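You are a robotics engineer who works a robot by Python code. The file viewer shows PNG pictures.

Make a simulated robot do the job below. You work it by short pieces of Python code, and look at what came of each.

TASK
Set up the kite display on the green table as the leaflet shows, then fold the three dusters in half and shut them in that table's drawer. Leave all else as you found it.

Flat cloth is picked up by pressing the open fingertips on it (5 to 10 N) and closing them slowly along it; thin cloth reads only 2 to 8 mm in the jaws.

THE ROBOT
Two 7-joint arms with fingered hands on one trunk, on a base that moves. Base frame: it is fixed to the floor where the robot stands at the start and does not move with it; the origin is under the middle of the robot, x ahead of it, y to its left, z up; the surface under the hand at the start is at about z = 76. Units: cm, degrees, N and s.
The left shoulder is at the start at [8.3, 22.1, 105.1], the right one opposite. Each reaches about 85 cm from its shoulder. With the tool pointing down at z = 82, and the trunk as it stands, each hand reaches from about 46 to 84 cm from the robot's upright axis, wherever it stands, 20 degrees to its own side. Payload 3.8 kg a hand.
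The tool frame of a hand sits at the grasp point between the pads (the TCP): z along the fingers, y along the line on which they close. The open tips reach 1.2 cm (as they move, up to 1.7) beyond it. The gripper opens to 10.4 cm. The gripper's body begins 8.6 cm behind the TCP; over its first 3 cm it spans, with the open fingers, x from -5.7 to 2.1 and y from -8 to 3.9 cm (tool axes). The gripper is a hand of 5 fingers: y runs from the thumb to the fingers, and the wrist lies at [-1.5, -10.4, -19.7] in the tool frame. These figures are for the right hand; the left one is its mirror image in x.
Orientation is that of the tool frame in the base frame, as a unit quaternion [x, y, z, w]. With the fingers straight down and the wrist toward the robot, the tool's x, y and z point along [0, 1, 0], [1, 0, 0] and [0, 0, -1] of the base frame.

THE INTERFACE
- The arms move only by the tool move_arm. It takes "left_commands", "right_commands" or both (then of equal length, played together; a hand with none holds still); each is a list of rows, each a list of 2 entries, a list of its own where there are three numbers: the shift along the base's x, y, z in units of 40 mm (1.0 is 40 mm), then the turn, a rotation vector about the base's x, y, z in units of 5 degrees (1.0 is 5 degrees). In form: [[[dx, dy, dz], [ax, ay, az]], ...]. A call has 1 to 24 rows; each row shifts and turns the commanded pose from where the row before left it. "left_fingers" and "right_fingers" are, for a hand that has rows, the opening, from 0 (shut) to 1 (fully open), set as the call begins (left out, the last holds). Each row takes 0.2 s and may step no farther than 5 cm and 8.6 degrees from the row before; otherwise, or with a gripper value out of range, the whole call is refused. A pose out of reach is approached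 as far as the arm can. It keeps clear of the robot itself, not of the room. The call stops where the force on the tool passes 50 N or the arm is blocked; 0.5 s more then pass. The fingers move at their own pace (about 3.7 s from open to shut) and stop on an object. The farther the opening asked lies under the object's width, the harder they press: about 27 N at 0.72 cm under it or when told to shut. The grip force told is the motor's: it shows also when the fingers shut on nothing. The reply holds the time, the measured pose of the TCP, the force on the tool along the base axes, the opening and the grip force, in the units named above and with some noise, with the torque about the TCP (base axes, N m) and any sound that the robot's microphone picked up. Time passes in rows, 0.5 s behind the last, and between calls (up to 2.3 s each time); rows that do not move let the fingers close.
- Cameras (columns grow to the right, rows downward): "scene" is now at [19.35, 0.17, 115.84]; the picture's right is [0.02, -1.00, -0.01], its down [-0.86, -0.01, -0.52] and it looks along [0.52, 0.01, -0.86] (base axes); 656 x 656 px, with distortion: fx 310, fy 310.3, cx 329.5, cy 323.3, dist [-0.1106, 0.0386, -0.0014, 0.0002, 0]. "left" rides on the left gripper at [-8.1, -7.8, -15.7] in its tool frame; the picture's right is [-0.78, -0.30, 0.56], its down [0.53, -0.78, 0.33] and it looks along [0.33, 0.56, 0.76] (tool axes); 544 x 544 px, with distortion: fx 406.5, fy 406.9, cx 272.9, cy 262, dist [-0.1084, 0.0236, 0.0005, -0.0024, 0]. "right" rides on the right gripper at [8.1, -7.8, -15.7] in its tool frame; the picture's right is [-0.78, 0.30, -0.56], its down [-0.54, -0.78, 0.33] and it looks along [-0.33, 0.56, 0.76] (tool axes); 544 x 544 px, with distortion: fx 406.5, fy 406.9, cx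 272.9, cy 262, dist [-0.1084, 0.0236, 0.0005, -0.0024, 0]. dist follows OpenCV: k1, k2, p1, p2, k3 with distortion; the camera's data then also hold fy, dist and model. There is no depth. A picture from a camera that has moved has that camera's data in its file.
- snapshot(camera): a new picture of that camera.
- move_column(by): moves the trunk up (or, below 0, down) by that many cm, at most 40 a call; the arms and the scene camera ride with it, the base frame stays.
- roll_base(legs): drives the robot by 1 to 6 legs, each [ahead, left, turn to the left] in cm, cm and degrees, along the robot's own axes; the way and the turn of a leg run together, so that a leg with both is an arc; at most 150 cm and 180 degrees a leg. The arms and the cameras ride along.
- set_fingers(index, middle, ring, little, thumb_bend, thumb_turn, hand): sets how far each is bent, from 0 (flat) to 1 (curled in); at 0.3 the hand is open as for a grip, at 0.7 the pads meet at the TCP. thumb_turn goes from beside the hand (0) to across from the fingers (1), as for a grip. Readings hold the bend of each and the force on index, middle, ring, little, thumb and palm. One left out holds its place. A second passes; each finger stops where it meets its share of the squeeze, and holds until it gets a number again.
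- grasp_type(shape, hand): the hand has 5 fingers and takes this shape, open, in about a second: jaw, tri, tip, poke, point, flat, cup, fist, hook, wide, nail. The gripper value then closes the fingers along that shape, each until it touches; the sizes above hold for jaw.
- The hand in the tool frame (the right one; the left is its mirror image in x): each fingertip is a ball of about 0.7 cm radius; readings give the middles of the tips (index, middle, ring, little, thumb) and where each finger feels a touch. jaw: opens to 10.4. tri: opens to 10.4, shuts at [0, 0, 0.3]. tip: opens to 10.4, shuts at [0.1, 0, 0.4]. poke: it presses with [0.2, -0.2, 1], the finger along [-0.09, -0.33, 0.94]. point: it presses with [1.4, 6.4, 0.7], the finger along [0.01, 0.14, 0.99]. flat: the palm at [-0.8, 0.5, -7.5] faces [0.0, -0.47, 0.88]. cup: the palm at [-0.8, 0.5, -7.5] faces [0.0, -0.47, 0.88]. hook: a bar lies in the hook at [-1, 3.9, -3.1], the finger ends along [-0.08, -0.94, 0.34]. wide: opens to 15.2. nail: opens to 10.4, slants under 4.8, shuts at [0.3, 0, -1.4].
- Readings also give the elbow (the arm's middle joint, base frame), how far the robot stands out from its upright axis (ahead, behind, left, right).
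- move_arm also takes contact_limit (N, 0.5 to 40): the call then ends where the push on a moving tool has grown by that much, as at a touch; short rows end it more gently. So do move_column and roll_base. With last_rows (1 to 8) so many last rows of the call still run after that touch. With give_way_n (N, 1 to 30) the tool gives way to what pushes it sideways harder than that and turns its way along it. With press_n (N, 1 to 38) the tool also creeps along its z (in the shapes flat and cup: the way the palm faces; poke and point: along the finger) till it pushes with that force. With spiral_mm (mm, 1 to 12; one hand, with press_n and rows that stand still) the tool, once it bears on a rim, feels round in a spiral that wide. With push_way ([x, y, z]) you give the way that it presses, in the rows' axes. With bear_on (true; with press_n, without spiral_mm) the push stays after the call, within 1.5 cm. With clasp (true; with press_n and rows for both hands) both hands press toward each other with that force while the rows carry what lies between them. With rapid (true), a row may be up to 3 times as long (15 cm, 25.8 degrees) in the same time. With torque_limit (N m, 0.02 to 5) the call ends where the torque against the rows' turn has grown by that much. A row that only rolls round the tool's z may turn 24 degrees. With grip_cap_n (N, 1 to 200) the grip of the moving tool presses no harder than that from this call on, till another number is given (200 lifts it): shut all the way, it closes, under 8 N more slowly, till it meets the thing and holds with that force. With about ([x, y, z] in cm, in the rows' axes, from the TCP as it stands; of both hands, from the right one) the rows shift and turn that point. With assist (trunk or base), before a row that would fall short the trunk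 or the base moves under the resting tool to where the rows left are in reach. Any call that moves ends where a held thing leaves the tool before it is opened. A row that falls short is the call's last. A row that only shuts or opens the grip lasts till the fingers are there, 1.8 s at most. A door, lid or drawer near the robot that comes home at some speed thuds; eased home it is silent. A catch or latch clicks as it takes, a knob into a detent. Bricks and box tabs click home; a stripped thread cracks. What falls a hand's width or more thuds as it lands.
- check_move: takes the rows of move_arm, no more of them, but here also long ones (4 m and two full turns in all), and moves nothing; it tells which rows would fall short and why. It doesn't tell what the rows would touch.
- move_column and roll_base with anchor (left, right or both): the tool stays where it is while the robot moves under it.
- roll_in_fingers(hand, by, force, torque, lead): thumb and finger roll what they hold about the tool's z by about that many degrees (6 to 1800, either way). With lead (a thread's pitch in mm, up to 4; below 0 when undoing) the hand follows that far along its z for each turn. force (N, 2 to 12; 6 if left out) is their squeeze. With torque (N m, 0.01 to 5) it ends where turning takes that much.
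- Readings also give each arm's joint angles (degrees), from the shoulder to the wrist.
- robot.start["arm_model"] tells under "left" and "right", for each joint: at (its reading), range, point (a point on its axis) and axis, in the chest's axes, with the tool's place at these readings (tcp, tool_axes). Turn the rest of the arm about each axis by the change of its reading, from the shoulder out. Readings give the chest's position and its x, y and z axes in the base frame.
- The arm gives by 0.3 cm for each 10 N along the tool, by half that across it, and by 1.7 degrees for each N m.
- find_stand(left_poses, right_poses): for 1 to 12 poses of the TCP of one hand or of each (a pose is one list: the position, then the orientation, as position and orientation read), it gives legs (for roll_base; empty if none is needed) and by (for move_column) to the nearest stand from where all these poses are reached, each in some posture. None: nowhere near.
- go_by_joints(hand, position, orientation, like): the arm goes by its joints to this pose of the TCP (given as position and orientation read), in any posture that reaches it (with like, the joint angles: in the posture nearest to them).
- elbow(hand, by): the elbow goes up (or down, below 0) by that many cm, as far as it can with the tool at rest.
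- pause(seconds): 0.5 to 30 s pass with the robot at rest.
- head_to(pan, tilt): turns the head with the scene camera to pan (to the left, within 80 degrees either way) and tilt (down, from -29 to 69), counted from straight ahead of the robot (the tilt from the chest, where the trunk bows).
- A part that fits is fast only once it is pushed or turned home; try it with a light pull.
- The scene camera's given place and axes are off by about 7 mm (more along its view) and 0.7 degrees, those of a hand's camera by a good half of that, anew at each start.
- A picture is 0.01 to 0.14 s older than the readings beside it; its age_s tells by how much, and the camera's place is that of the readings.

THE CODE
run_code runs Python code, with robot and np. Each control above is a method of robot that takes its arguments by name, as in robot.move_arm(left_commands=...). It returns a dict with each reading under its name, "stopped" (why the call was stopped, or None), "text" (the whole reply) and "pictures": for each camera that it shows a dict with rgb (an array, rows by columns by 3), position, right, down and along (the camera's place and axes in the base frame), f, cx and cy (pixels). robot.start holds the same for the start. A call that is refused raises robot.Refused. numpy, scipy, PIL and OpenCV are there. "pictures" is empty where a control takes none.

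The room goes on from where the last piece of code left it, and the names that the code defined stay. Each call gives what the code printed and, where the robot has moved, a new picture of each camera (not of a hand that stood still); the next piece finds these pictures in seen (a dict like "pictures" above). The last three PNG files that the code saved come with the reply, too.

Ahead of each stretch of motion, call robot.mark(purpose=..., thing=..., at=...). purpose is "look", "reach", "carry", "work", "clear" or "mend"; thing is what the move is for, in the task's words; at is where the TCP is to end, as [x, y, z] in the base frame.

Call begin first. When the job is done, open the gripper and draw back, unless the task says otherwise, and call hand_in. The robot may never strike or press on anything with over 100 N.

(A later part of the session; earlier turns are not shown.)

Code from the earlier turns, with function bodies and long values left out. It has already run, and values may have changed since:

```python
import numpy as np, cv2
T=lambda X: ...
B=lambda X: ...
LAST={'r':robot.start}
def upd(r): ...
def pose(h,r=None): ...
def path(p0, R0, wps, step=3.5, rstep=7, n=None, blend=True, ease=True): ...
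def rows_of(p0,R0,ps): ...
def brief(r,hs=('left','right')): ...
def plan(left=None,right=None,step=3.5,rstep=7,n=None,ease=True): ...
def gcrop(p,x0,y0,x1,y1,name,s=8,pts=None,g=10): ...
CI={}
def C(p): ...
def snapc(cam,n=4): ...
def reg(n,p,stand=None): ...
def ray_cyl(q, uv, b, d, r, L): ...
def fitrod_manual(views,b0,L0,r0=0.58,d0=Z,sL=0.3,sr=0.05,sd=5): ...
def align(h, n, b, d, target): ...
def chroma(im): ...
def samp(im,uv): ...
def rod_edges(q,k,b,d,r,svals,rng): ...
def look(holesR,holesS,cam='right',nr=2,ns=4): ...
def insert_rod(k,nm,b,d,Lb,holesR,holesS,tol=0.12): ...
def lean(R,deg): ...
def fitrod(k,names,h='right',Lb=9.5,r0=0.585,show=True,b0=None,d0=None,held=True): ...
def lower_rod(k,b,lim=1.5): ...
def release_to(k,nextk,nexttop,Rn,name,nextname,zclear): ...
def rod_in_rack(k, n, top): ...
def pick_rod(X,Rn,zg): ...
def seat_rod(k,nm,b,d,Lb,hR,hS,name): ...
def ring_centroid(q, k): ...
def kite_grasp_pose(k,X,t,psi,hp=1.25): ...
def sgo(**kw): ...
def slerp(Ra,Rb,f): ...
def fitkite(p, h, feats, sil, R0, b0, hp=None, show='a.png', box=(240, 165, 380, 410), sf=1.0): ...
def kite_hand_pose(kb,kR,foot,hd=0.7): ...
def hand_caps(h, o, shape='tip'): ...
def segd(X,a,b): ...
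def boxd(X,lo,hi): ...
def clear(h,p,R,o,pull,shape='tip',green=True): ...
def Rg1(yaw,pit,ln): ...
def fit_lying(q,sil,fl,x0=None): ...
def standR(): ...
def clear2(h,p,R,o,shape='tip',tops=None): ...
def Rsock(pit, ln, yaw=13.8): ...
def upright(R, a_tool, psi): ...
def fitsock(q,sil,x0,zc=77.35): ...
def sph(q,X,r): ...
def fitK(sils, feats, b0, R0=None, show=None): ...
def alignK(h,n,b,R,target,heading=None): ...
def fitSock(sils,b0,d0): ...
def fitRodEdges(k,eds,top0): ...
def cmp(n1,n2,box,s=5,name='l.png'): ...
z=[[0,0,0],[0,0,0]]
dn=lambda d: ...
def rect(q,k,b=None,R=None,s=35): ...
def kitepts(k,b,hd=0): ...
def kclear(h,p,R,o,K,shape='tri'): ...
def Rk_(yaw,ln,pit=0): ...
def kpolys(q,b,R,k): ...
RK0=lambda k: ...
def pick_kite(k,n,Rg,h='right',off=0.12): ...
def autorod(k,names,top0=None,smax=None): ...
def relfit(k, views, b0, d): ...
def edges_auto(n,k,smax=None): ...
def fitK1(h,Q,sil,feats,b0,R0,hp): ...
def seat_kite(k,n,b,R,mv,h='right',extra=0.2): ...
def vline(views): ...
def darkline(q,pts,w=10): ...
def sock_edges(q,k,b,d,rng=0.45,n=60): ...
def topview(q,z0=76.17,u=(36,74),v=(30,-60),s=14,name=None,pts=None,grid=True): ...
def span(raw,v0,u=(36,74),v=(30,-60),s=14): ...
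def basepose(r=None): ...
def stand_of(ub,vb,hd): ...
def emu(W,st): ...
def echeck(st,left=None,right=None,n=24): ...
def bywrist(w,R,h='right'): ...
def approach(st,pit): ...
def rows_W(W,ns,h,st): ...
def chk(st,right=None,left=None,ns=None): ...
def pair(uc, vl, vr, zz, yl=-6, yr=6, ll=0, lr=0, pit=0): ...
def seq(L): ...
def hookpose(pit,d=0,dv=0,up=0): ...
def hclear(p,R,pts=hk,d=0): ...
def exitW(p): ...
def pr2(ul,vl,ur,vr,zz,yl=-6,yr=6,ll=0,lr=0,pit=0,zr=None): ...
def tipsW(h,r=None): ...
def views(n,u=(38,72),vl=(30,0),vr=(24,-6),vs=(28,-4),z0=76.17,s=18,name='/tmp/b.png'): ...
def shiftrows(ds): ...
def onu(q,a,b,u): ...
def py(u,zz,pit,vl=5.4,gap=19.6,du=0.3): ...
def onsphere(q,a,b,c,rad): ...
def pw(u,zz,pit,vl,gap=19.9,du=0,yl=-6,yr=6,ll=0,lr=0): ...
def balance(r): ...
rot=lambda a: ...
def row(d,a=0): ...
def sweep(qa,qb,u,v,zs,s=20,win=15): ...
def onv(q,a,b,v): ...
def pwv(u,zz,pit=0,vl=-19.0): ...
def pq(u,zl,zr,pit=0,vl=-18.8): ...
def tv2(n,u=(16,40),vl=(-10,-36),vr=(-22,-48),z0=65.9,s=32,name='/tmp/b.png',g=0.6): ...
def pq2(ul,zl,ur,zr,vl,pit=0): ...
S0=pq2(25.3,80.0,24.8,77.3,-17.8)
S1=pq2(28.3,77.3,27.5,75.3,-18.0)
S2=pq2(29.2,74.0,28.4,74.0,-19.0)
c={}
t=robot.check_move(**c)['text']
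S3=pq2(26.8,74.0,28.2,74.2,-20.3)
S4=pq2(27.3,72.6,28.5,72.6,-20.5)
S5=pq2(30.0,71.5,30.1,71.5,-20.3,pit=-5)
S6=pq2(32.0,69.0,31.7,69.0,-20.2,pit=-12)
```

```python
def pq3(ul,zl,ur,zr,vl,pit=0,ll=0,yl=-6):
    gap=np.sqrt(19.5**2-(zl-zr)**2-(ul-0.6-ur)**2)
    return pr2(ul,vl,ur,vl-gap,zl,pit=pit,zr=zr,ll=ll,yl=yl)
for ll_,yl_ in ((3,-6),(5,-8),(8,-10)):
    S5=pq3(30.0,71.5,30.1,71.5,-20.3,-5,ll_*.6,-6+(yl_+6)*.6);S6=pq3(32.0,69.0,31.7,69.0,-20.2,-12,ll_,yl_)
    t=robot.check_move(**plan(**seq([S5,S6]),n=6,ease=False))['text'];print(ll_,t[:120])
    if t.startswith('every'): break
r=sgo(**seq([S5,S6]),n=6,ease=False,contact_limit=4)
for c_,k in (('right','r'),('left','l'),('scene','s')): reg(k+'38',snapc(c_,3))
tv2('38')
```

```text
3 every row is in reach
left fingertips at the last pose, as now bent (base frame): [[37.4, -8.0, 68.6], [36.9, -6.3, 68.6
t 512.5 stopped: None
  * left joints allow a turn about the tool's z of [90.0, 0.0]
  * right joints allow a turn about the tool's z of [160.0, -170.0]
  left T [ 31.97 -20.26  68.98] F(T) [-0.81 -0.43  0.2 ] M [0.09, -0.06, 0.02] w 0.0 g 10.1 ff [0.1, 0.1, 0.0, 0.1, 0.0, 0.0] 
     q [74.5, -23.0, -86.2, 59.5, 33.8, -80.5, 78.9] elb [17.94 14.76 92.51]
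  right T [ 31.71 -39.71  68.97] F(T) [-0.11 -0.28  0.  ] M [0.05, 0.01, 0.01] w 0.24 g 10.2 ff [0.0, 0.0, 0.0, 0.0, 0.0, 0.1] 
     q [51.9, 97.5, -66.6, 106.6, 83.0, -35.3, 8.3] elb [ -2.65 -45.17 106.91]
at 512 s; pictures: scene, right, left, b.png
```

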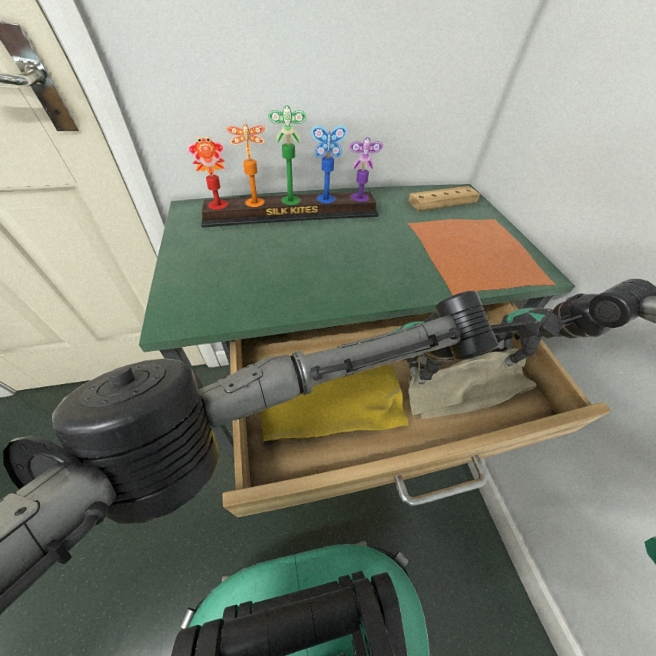

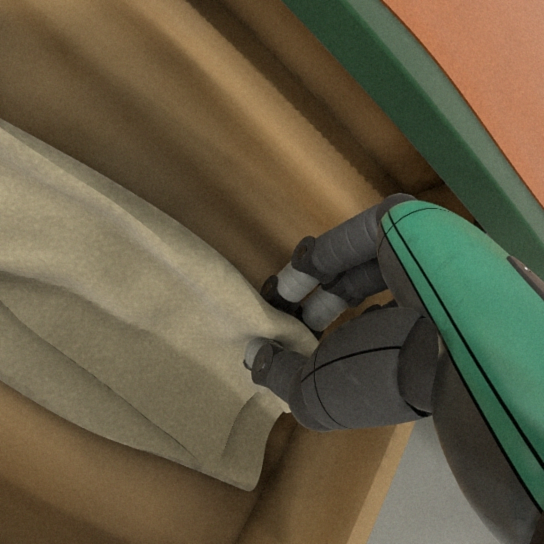

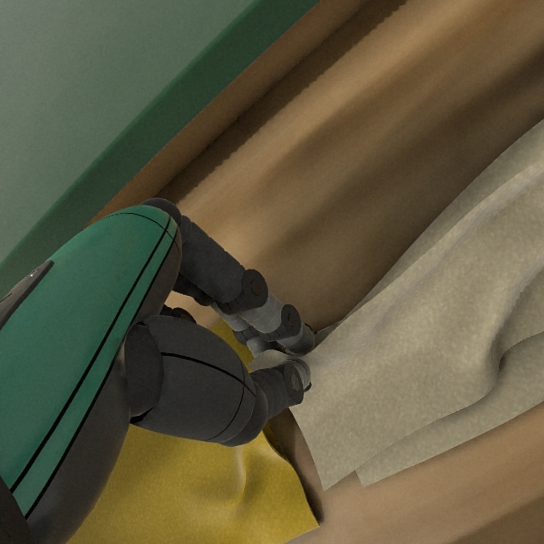

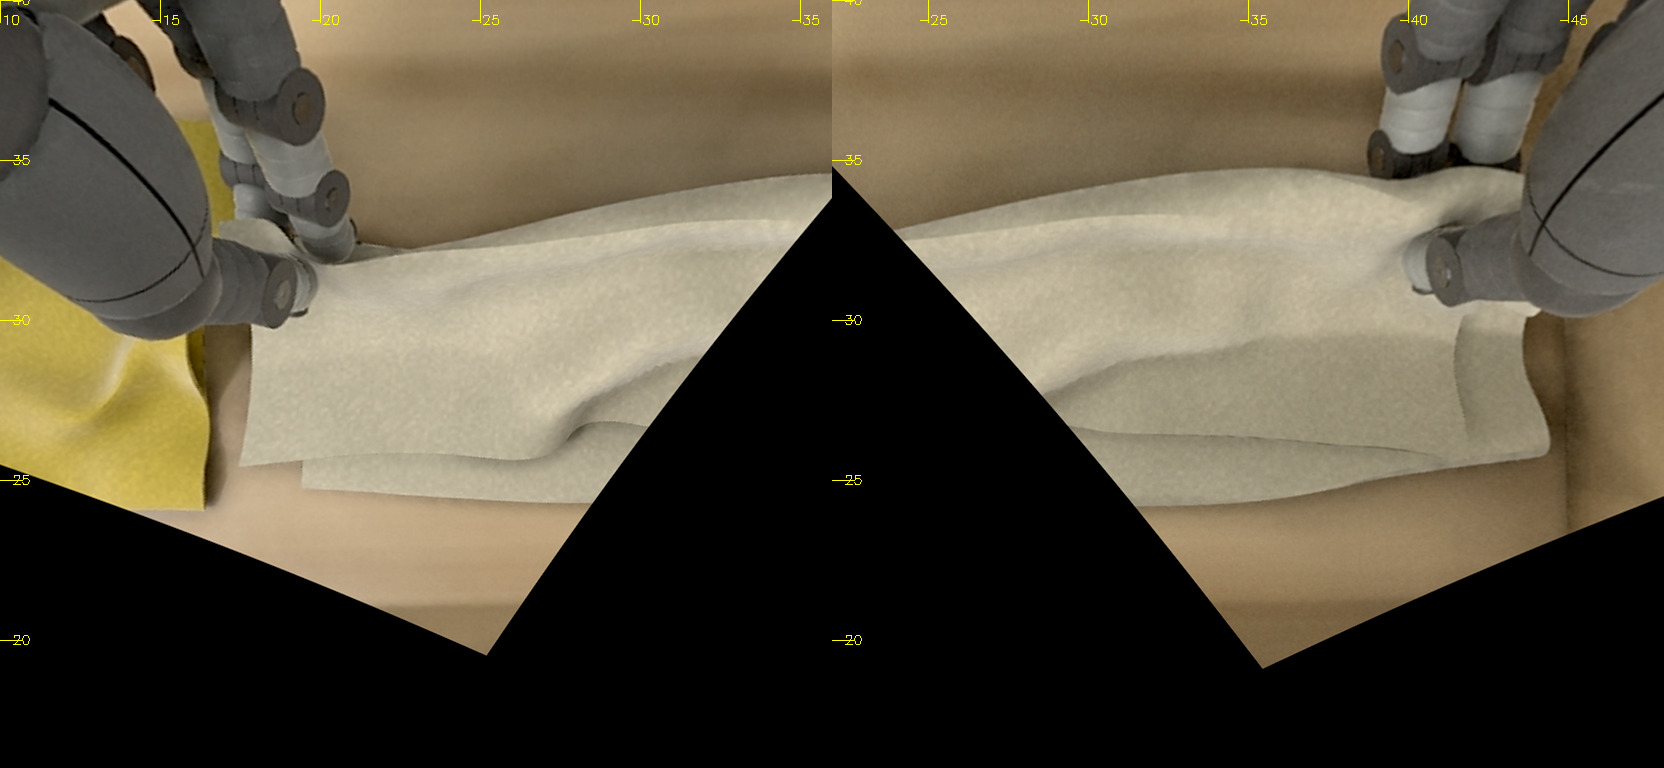

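```python
robot.mark(purpose='clear',thing='white duster',at=B([32,-38,82]).round(1).tolist())
r=upd(robot.move_arm(left_commands=[z]*4,right_commands=[z]*4,left_fingers=0.5,right_fingers=0.6));brief(r)
for c_,k in (('right','r'),('left','l'),('scene','s')): reg(k+'39',snapc(c_,3))
tv2('39',u=(18,42))
```

```text
t 514.2 stopped: None
  * left_mean force [-0.61, -0.42, 0.04]
  * right_mean force [-0.06, -0.33, -0.15]
  * left joints allow a turn about the tool's z of [90.0, 0.0]
  * right joints allow a turn about the tool's z of [160.0, -170.0]
  left T [ 31.97 -20.23  68.98] F(T) [-0.7  -0.15  0.1 ] M [0.05, -0.06, 0.01] w 5.13 g 0.2 ff [0.1, 0.1, 0.0, 0.0, 0.0, 0.0] 
     q [74.5, -22.9, -86.3, 59.6, 33.8, -80.5, 79.0] elb [17.85 14.79 92.48]
  right T [ 31.75 -39.62  69.02] F(T) [-0.11 -0.28 -0.1 ] M [0.04, 0.01, 0.01] w 6.32 g 0.1 ff [0.1, 0.0, 0.1, 0.0, 0.0, 0.1] 
     q [51.9, 97.5, -66.5, 106.7, 82.9, -35.4, 8.5] elb [ -2.65 -45.17 106.91]
at 514 s; pictures: scene, right, left, b.png
```

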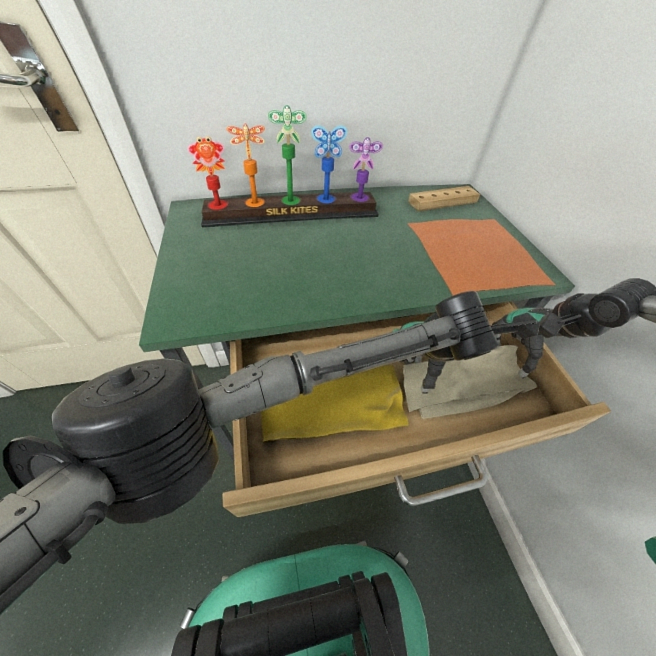

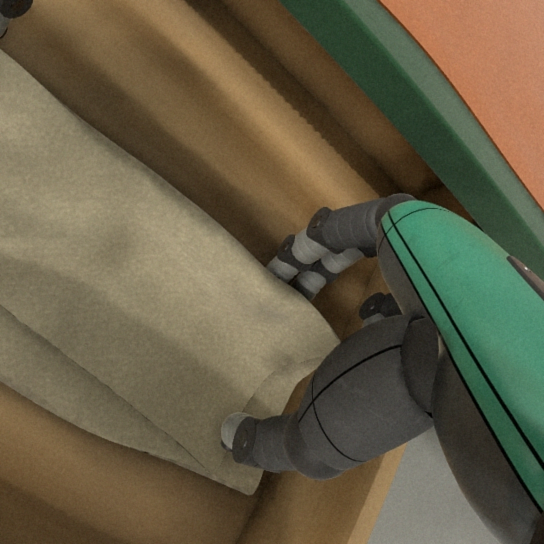

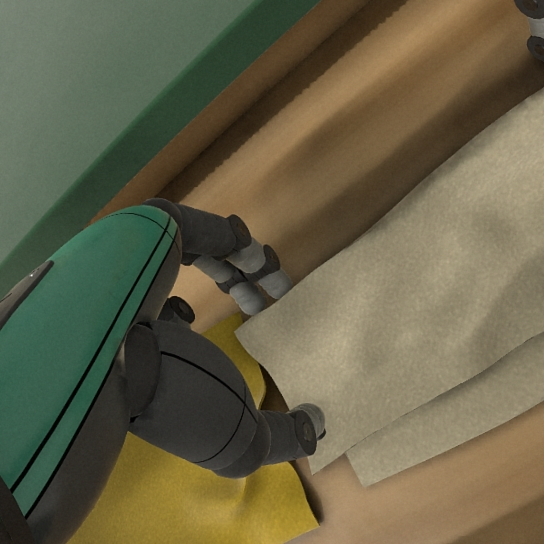

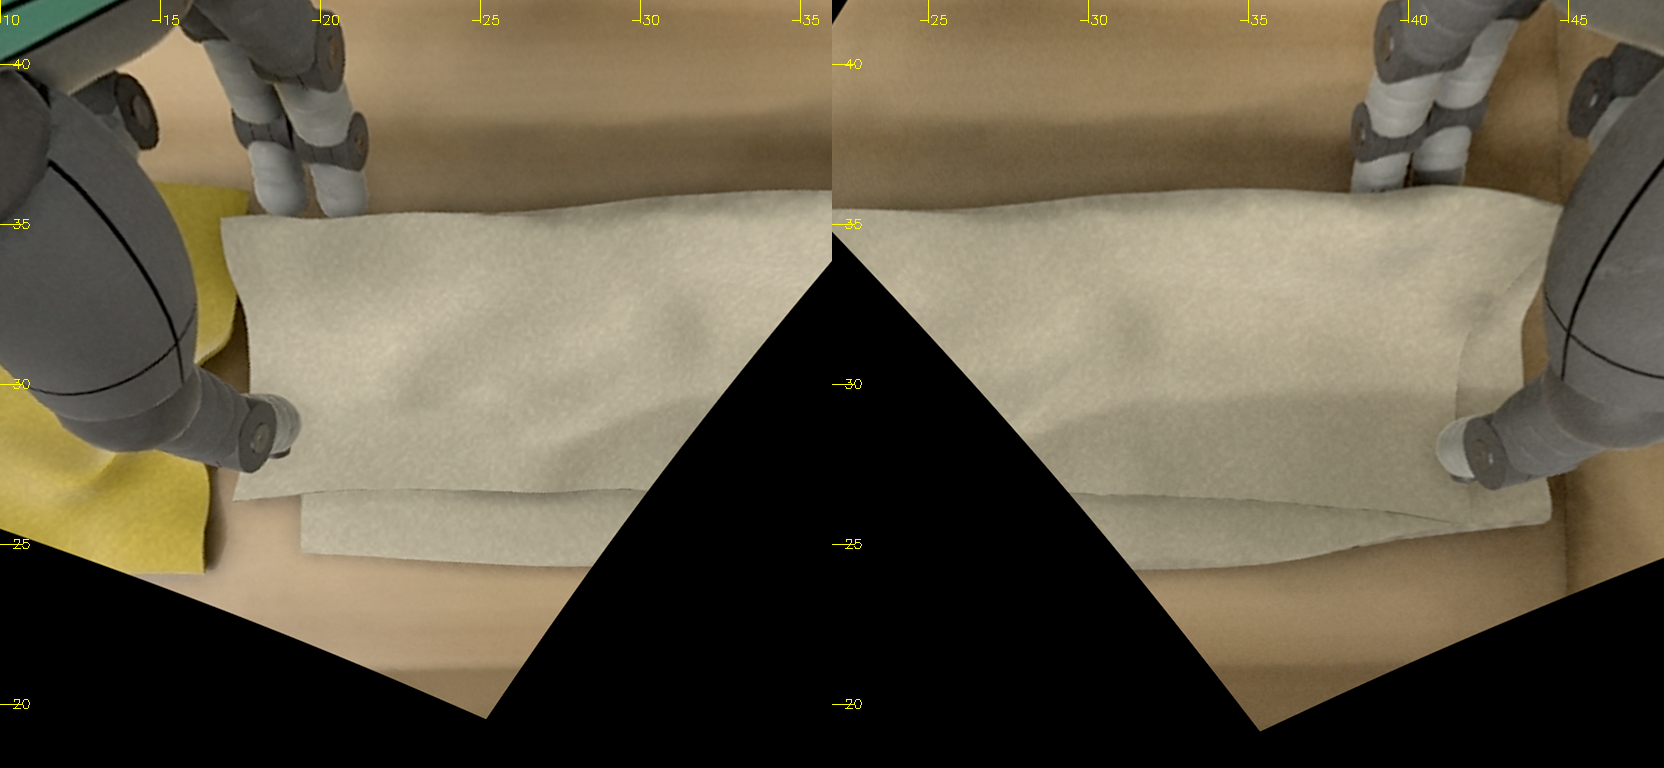

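```python
topview(CI['s17'],u=(38,72),v=(-26,-60),s=22,name='/tmp/b.png')
O=dict(ul=54.8,vl=-32.4,ur=54.8,vr=-52.0)
def po(u,zz,pit=0,vl=-32.4,yl=-12,yr=0,ll=4,lr=2,gap=19.6): return pr2(u,vl,u,vl-gap,zz,pit=pit,yl=yl,yr=yr,ll=ll,lr=lr)
for st in [(-3,3.5,-22),(-4,2,-20),(-5,0,-18),(-4,4,-26),(-2,4,-24)]:
    Wp=[po(46,84),po(54.8,77.2),po(54.8,90),po(39,88,15,-20),po(37.5,76,20,-19),po(27.5,68.5,20,-19),po(27.5,72.5,-8,-19)]
    print(st,chk(st,ns=[6,3,3,3,3,3,3],**seq(Wp)))
```

```text
(-3, 3.5, -22) every row is in reach
(-4, 2, -20) every row is in reach
(-5, 0, -18) every row is in reach
(-4, 4, -26) every row is in reach
(-2, 4, -24) every row is in reach
at 514 s; pictures: scene, b.png
```

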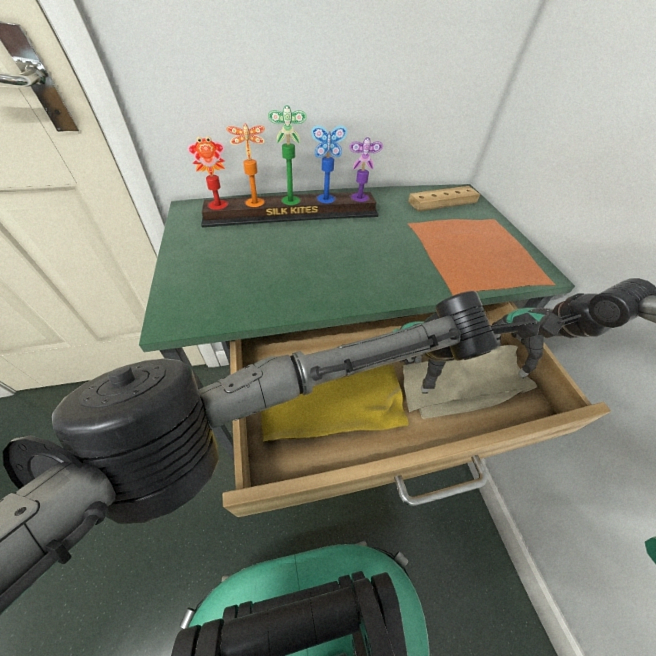

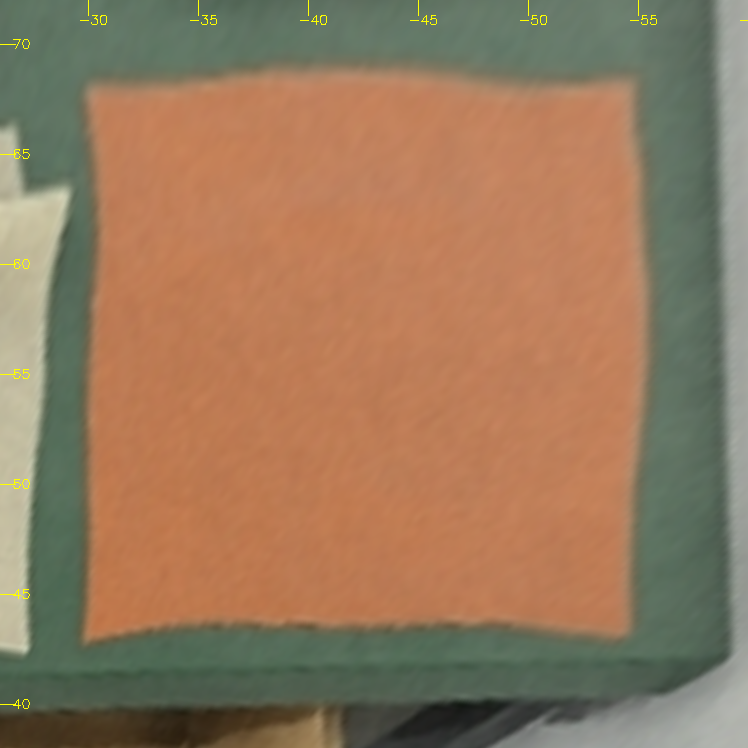

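```python
stB=(-3,2,-21)
def po(u,zz,pit=0,vl=-32.2,yl=-14,yr=-4,ll=2,lr=2,gap=19.5,ur=None): return pr2(u,vl,u if ur is None else ur,vl-gap,zz,pit=pit,yl=yl,yr=yr,ll=ll,lr=lr)
print(chk(stB,ns=[8,4,4],**seq([po(47,84),po(54.8,77.0),po(54.8,90.5)])))
pre_=emu(list(po(47,84,vl=-30)),stB);print([T(p).round(1) for p,R in pre_])
X=[pq3(33.3,69.3,33.2,69.3,-20.0,-12,6,-8),pq3(33.2,73,33,73,-19.5,-6,6,-8),pq3(33.5,81,33.5,81,-17,0,4,-6),tuple(pre_)]
c={}
for i,h in enumerate(('left','right')):
    P=path(*pose(h),[X[0][i]],n=2,ease=False)+path(*X[0][i],[x[i] for x in X[1:]],n=12);c[h+'_commands']=rows_of(*pose(h),P)
t=robot.check_move(**c)['text'];print(t[:300])
if t.startswith('every'):
    robot.mark(purpose='clear',thing='white duster',at=pre_[1][0].round(1).tolist())
    r=upd(robot.move_arm(**c));brief(r)
    reg('s40',snapc('scene',6));gcrop(CI['s40'],240,330,570,460,'/tmp/a.png',s=5,g=20)
    topview(CI['s40'],z0=66.0,u=(16,46),v=(14,-48),s=22,name='/tmp/b.png')
```

```text
every row is in reach
[array([45.8, -4.5, 84. ]), array([ 53.2, -22.5,  84. ])]
every row is in reach
left fingertips at the last pose, as now bent (base frame): [[47.6, 13.5, 83.7], [46.6, 15.0, 83.6], [42.3, 14.5, 89.5], [41.6, 15.4, 90.1], [41.4, 10.8, 83.7]]
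right fingertips at the last pose, as now bent (base frame): [[60.2, 1.6, 83.6], [61.2, 0.2, 83.6], [58.8, -3.8, 89.6
t 517.5 stopped: None
  * left joints allow a turn about the tool's z of [130.0, -50.0]
  * right joints allow a turn about the tool's z of [140.0, -80.0]
  left T [45.81 -4.53 84.03] F(T) [-0.65 -0.28  0.  ] M [0.06, -0.06, 0.03] w 5.13 g 0.0 ff [0.0, 0.0, 0.0, 0.0, 0.0, 0.1] 
     q [97.2, 1.5, -84.0, 79.4, 45.0, -89.2, 85.2] elb [ 24.32  26.84 101.78]
  right T [ 53.17 -22.59  83.98] F(T) [ 0.02 -0.22 -0.2 ] M [0.04, 0.01, 0.0] w 6.33 g 0.0 ff [0.0, 0.1, 0.1, 0.0, 0.0, 0.1] 
     q [74.7, 56.5, -51.4, 88.6, 67.1, -65.6, 6.6] elb [ 13.54 -38.53  97.9 ]
at 517 s; pictures: scene, right, left, a.png, b.png
```

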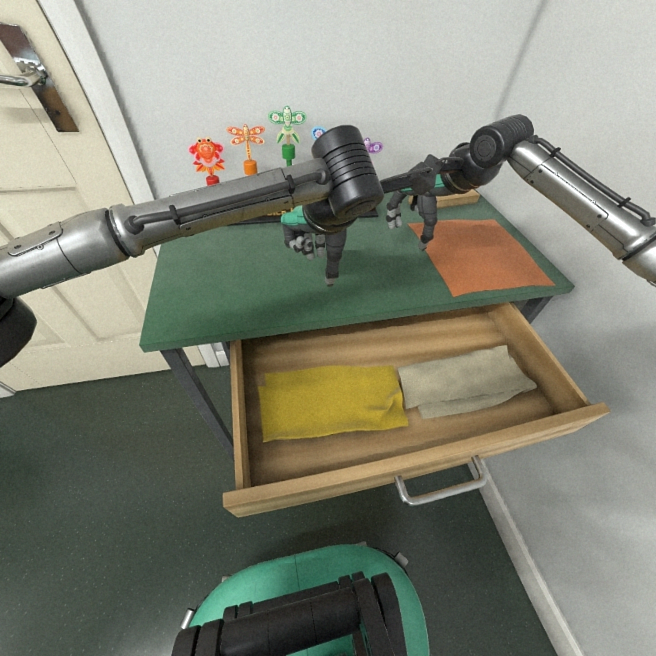

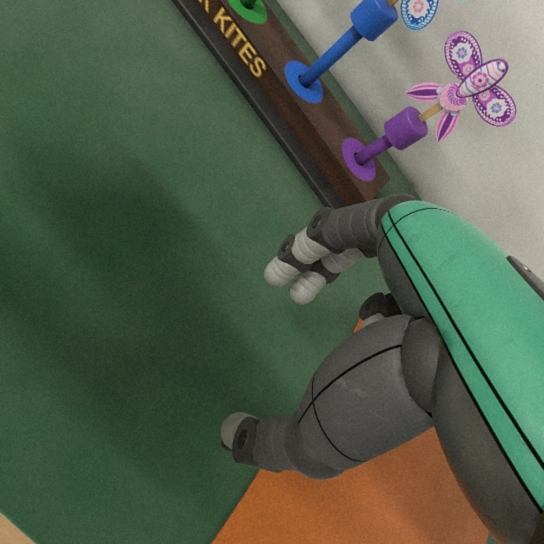

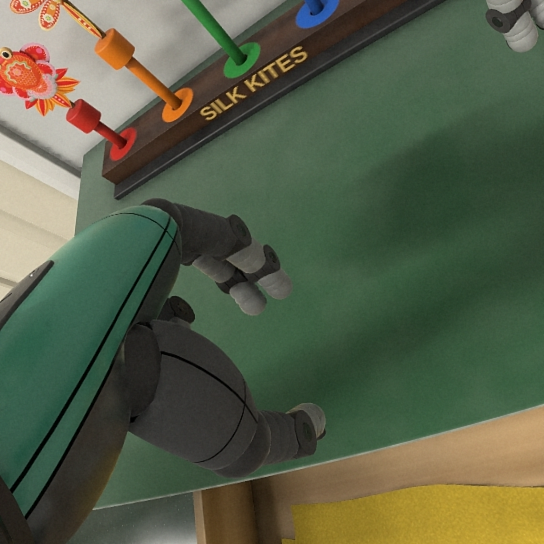

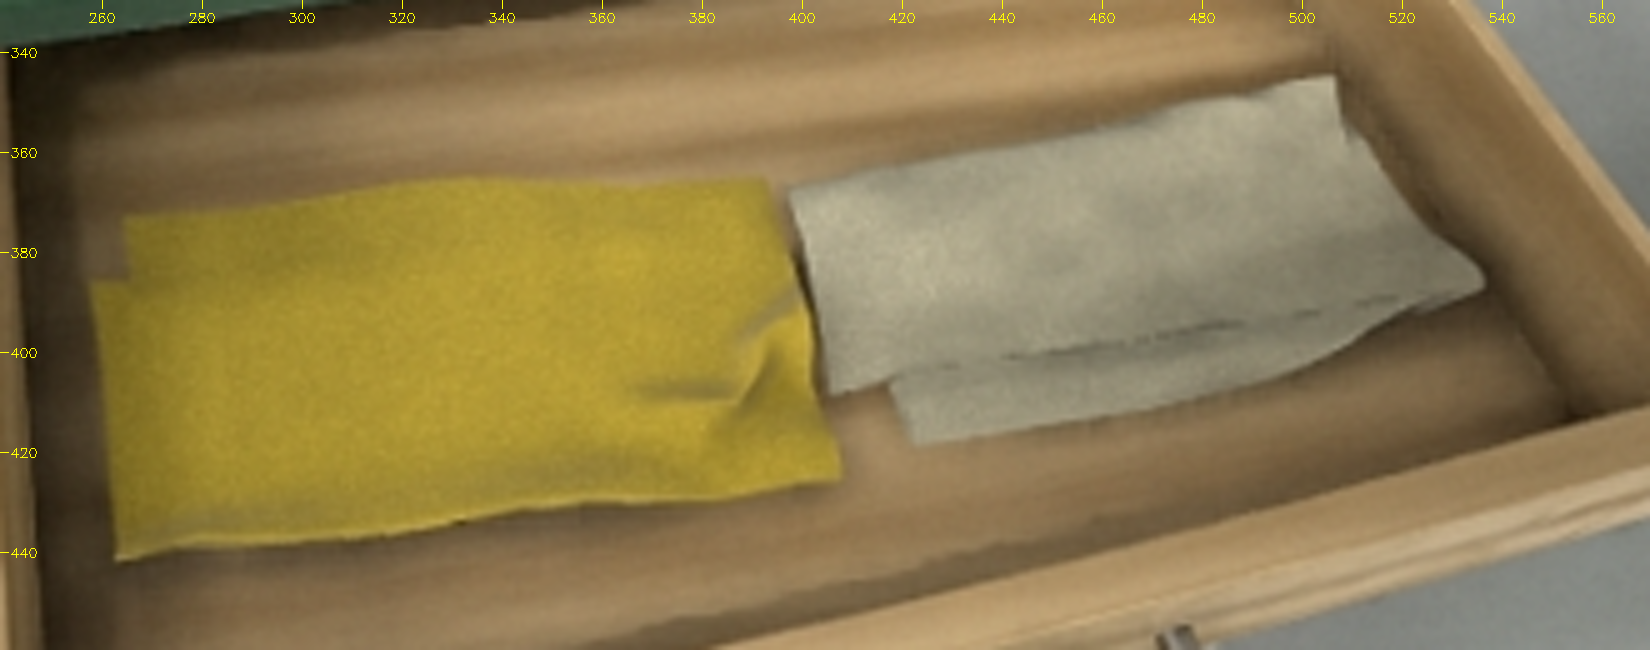

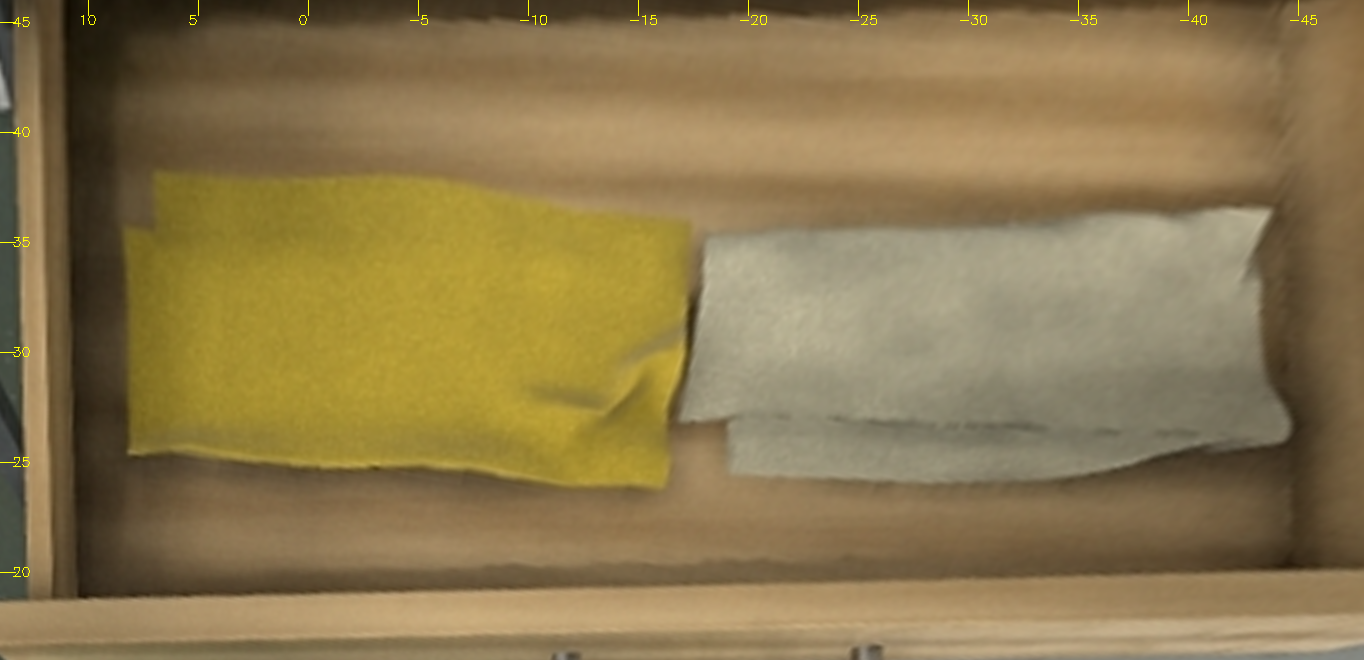

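```python
def leg_to(st):
    o,Rb=basepose();o=T(o);h0=LAST['r']['robot x, y, heading'][2]-21.5;dh=st[2]-h0;m=np.radians(h0+dh/2);d=np.array(st[:2])-o[:2]
    k=np.sinc(np.radians(dh)/2/np.pi);return [float((d[0]*np.cos(m)+d[1]*np.sin(m))/k),float((-d[0]*np.sin(m)+d[1]*np.cos(m))/k),float(dh)]
print(leg_to(stB))
robot.mark(purpose='reach',thing='orange duster',at=po(54.8,77.4)[1][0].round(1).tolist())
r=upd(robot.roll_base(legs=[leg_to(stB)]));brief(r);print(r['robot x, y, heading'],T(basepose()[0]))
STAND=4
views('41',u=(38,72),vl=(-22,-52),vr=(-32,-62),vs=(-24,-62))
```

```text
[10.266891644456972, -2.2163874589310875, -22.5]
t 524.5 stopped: None
  * the trunk leant on something, up to 6 N 
  left T [ 46.92 -30.2   84.02] F(T) [-0.13  0.48  0.4 ] M [-0.04, -0.01, -0.03] w 5.13 g 0.0 ff [0.0, 0.1, 0.0, 0.1, 0.0, 0.0] 
     q [97.1, 1.5, -84.0, 79.5, 44.9, -89.3, 85.2] elb [ 39.31   7.09 101.82]
  right T [ 46.77 -49.65  84.01] F(T) [-0.13 -0.06  0.2 ] M [0.01, 0.02, 0.0] w 6.33 g 0.1 ff [0.0, 0.0, 0.1, 0.1, 0.0, 0.0] 
     q [74.6, 56.6, -51.4, 88.8, 67.0, -65.5, 6.7] elb [  3.9  -49.03  97.9 ]
[-3.17, 1.01, 0.2] [-2.58  2.1   0.  ]
at 524 s; pictures: scene, right, left, b.png
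```

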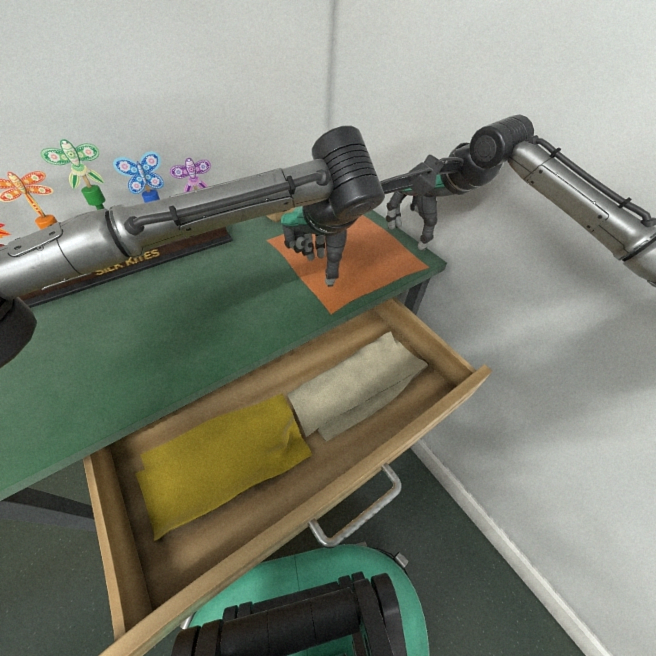

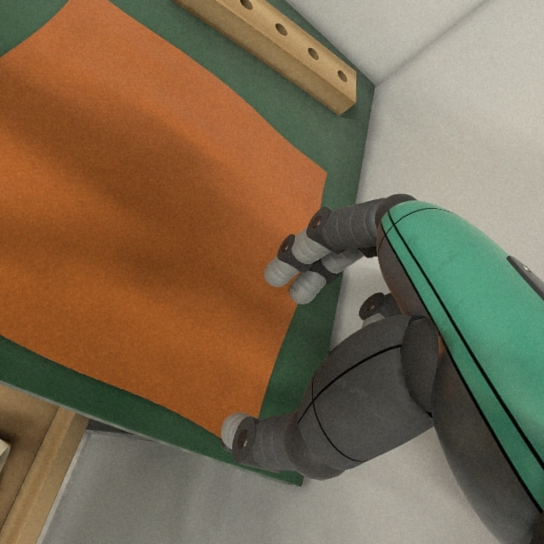

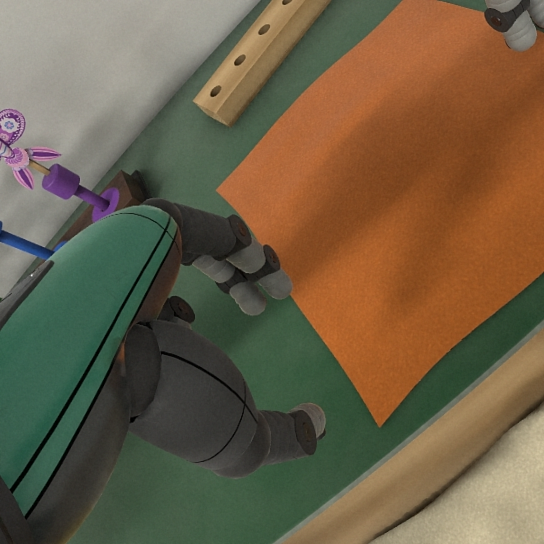

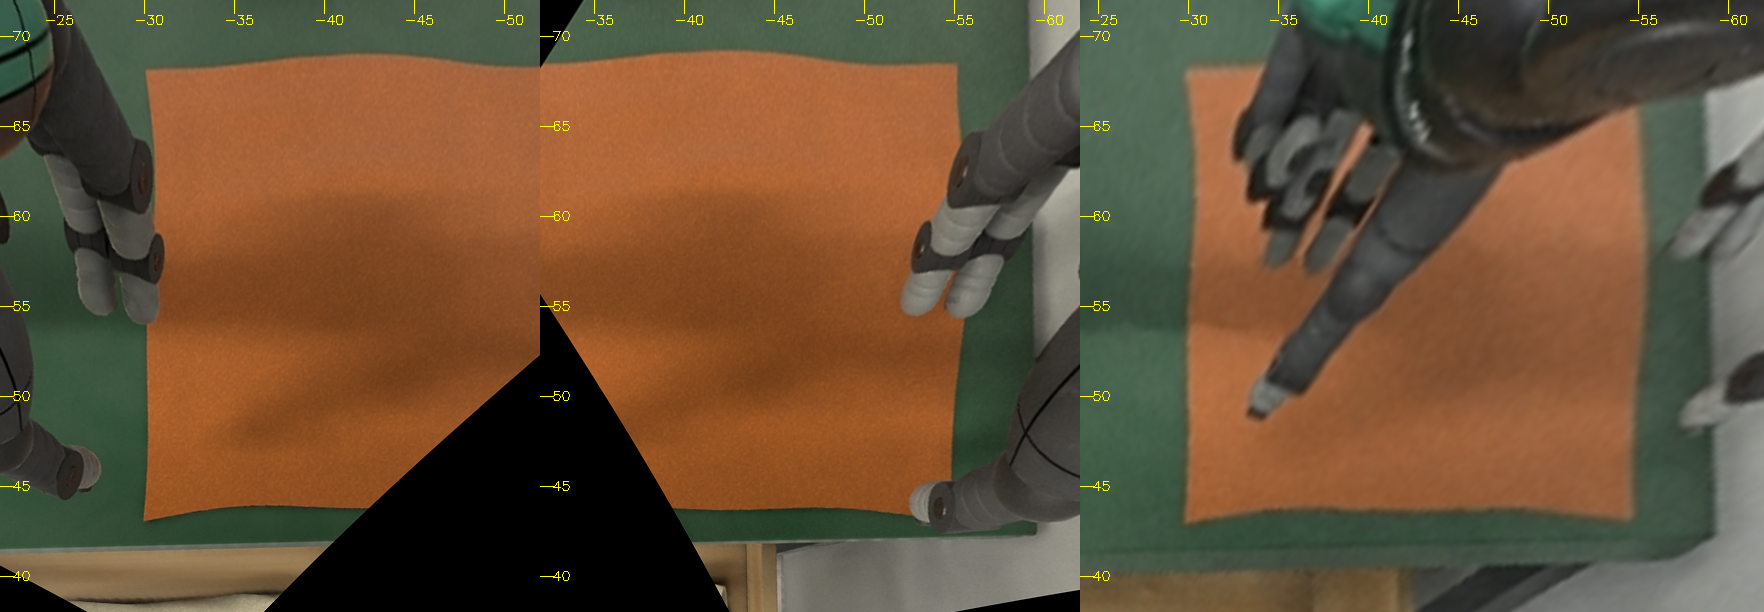

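```python
topview(CI['s41'],z0=73.7,u=(4,46),v=(18,-50),s=18,name='/tmp/a.png')
topview(CI['s40'],z0=73.7,u=(4,46),v=(18,-50),s=18,name='/tmp/b.png')
gcrop(CI['s41'],80,500,440,656,'/tmp/c.png',s=4,g=20)
print(LAST['r']['text'][:200], LAST['r']['stands out'])
```

```text
time: 524.5
left_position: [54.72, -10.9, 84.02]
left_orientation: [0.652, 0.758, -0.013, 0.012]
left_ft_force: [-0.3, 0.4, 0.4]
left_moment: [-0.04, -0.01, -0.03]
left_gripper_width: 5.13
left_grasp_ [72.0, 36.0, 36.0, 53.0]
at 524 s; pictures: a.png, b.png, c.png
```

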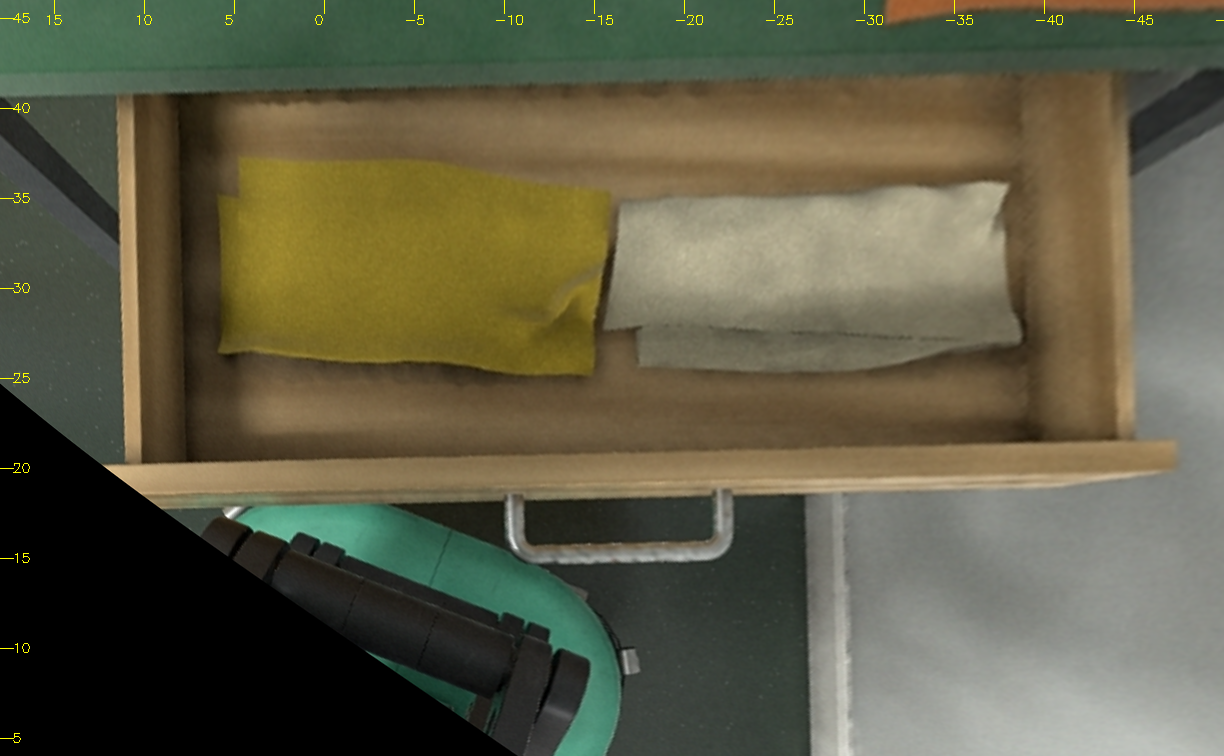

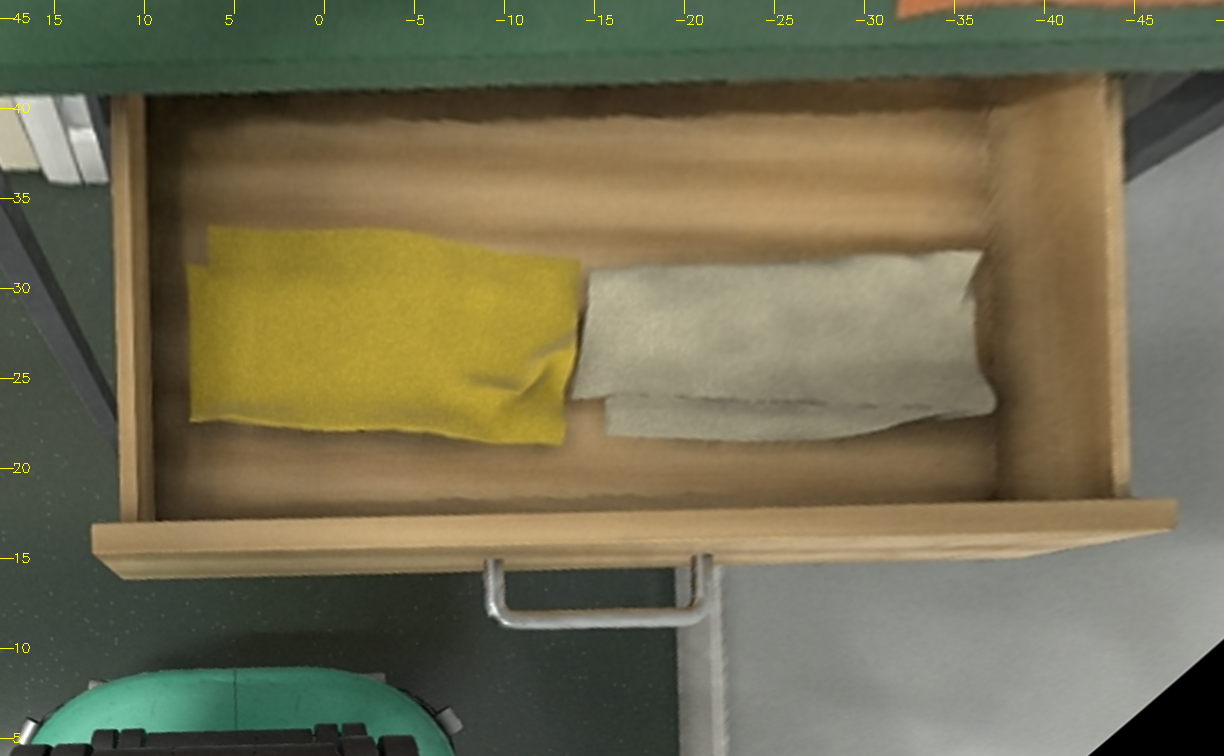

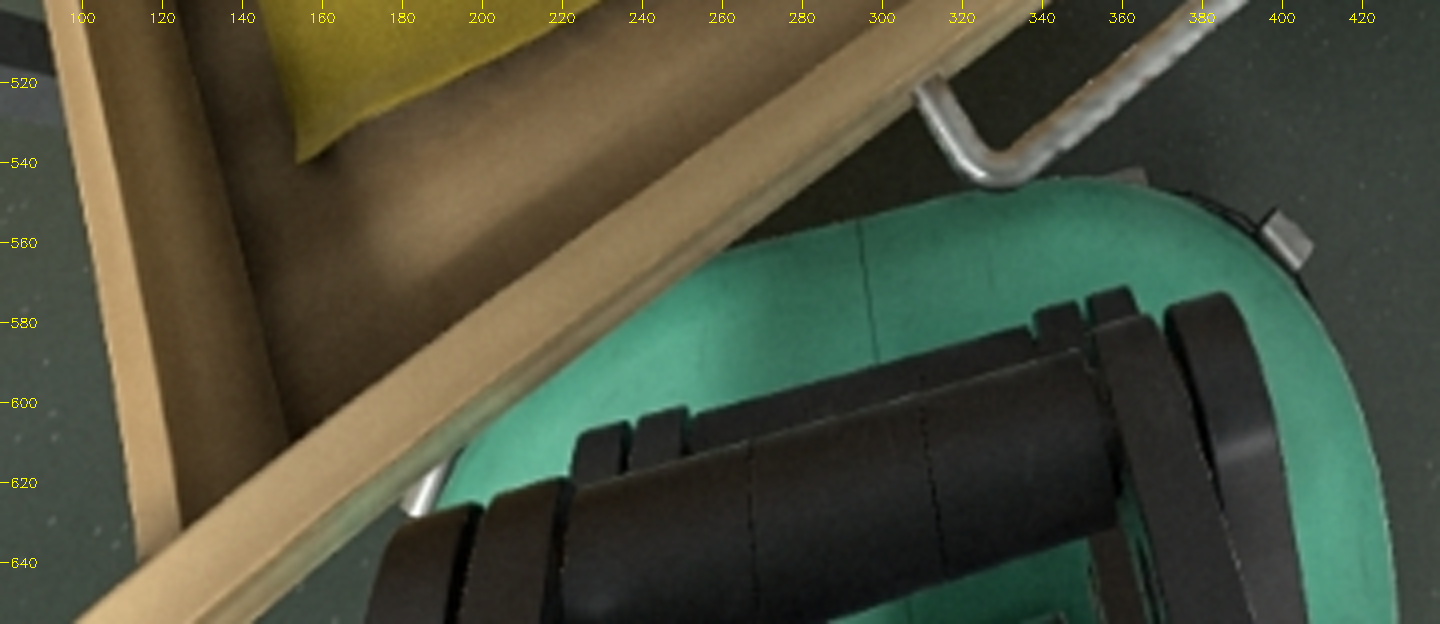

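```python
A=po(56.8,77.6,0.1,vl=-32.4);A1=po(55.5,80.5,0.1,vl=-32.2)
print(robot.check_move(**plan(**seq([A1,A,po(56.8,76.8,vl=-32.4),po(56.8,91,vl=-32.4)]),n=16))['text'][:200])
r=sgo(**seq([A1,A]),n=7,left_fingers=0.5,right_fingers=0.5)
M0={h:np.array(r[h+'_moment']) for h in('left','right')};F0={h:np.array(r[h+'_ft_force']) for h in('left','right')}
print(T(tipsW('left'))[[0,1,4]].round(2),T(tipsW('right'))[[0,1,4]].round(2))
robot.mark(purpose='work',thing='orange duster',at=A[1][0].round(1).tolist())
r=upd(robot.move_arm(left_commands=[z]*4,right_commands=[z]*4,press_n=7));brief(r);balance(r)
views('42',u=(38,72),vl=(-24,-52),vr=(-32,-60),vs=(-26,-60))
```

```text
every row is in reach
left fingertips at the last pose, as now bent (base frame): [[68.2, -9.7, 90.6], [67.9, -8.0, 90.6], [63.7, -6.8, 96.5], [63.4, -5.7, 97.1], [61.4, -9.9, 90.7]]
right fingertips 
t 526.4 stopped: None
  * left joints allow a turn about the tool's z of [80.0, -20.0]
  * right joints allow a turn about the tool's z of [80.0, -20.0]
  left T [ 56.84 -32.4   77.59] F(T) [-0.11  0.26  0.1 ] M [-0.03, -0.02, -0.01] w 5.12 g 0.0 ff [0.0, 0.1, 0.0, 0.0, 0.0, 0.1] 
     q [92.5, -7.5, -84.2, 47.9, 42.0, -70.7, 71.0] elb [36.62  3.19 99.5 ]
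  right T [ 56.78 -51.85  77.58] F(T) [-0.19  0.07  0.2 ] M [-0.01, -0.01, 0.0] w 5.09 g 0.0 ff [0.1, 0.1, 0.0, 0.0, 0.1, 0.0] 
     q [80.9, 33.0, -53.4, 50.8, 64.2, -57.2, -10.1] elb [ 14.51 -43.35  96.5 ]
[[ 59.91 -34.    77.21]
 [ 60.32 -32.26  77.22]
 [ 53.52 -31.64  77.32]] [[ 60.07 -51.23  77.22]
 [ 60.04 -52.86  77.26]
 [ 53.34 -51.72  77.26]]
t 527.3 stopped: None
  * left_mean force [-0.41, -0.33, 1.96]
  * right_mean force [-0.13, -0.39, 2.51]
  * left joints allow a turn about the tool's z of [70.0, -20.0]
  * right joints allow a turn about the tool's z of [80.0, -20.0]
  left T [ 56.81 -32.36  77.03] F(T) [-0.28 -0.43  8.  ] M [0.07, 0.11, 0.06] w 5.15 g 0.1 ff [0.1, 0.0, 0.0, 0.0, 0.0, 0.1] 
     q [91.8, -7.8, -84.4, 47.1, 41.5, -69.9, 71.1] elb [36.5   3.15 99.3 ]
  right T [ 56.77 -51.83  77.19] F(T) [ 0.45 -1.04  5.8 ] M [0.0, 0.05, 0.0] w 5.14 g 0.2 ff [0.1, 0.1, 0.0, 0.0, 0.0, 0.0] 
     q [80.4, 32.7, -53.3, 50.2, 64.1, -56.3, -10.5] elb [ 14.62 -43.14  96.31]
left Fz 7.9 centre of push (-1 thumb..+1 fingers) -0.43 pitch 0.16
right Fz 5.6 centre of push (-1 thumb..+1 fingers) -0.33 pitch 0.46
at 527 s; pictures: scene, right, left, b.png
```

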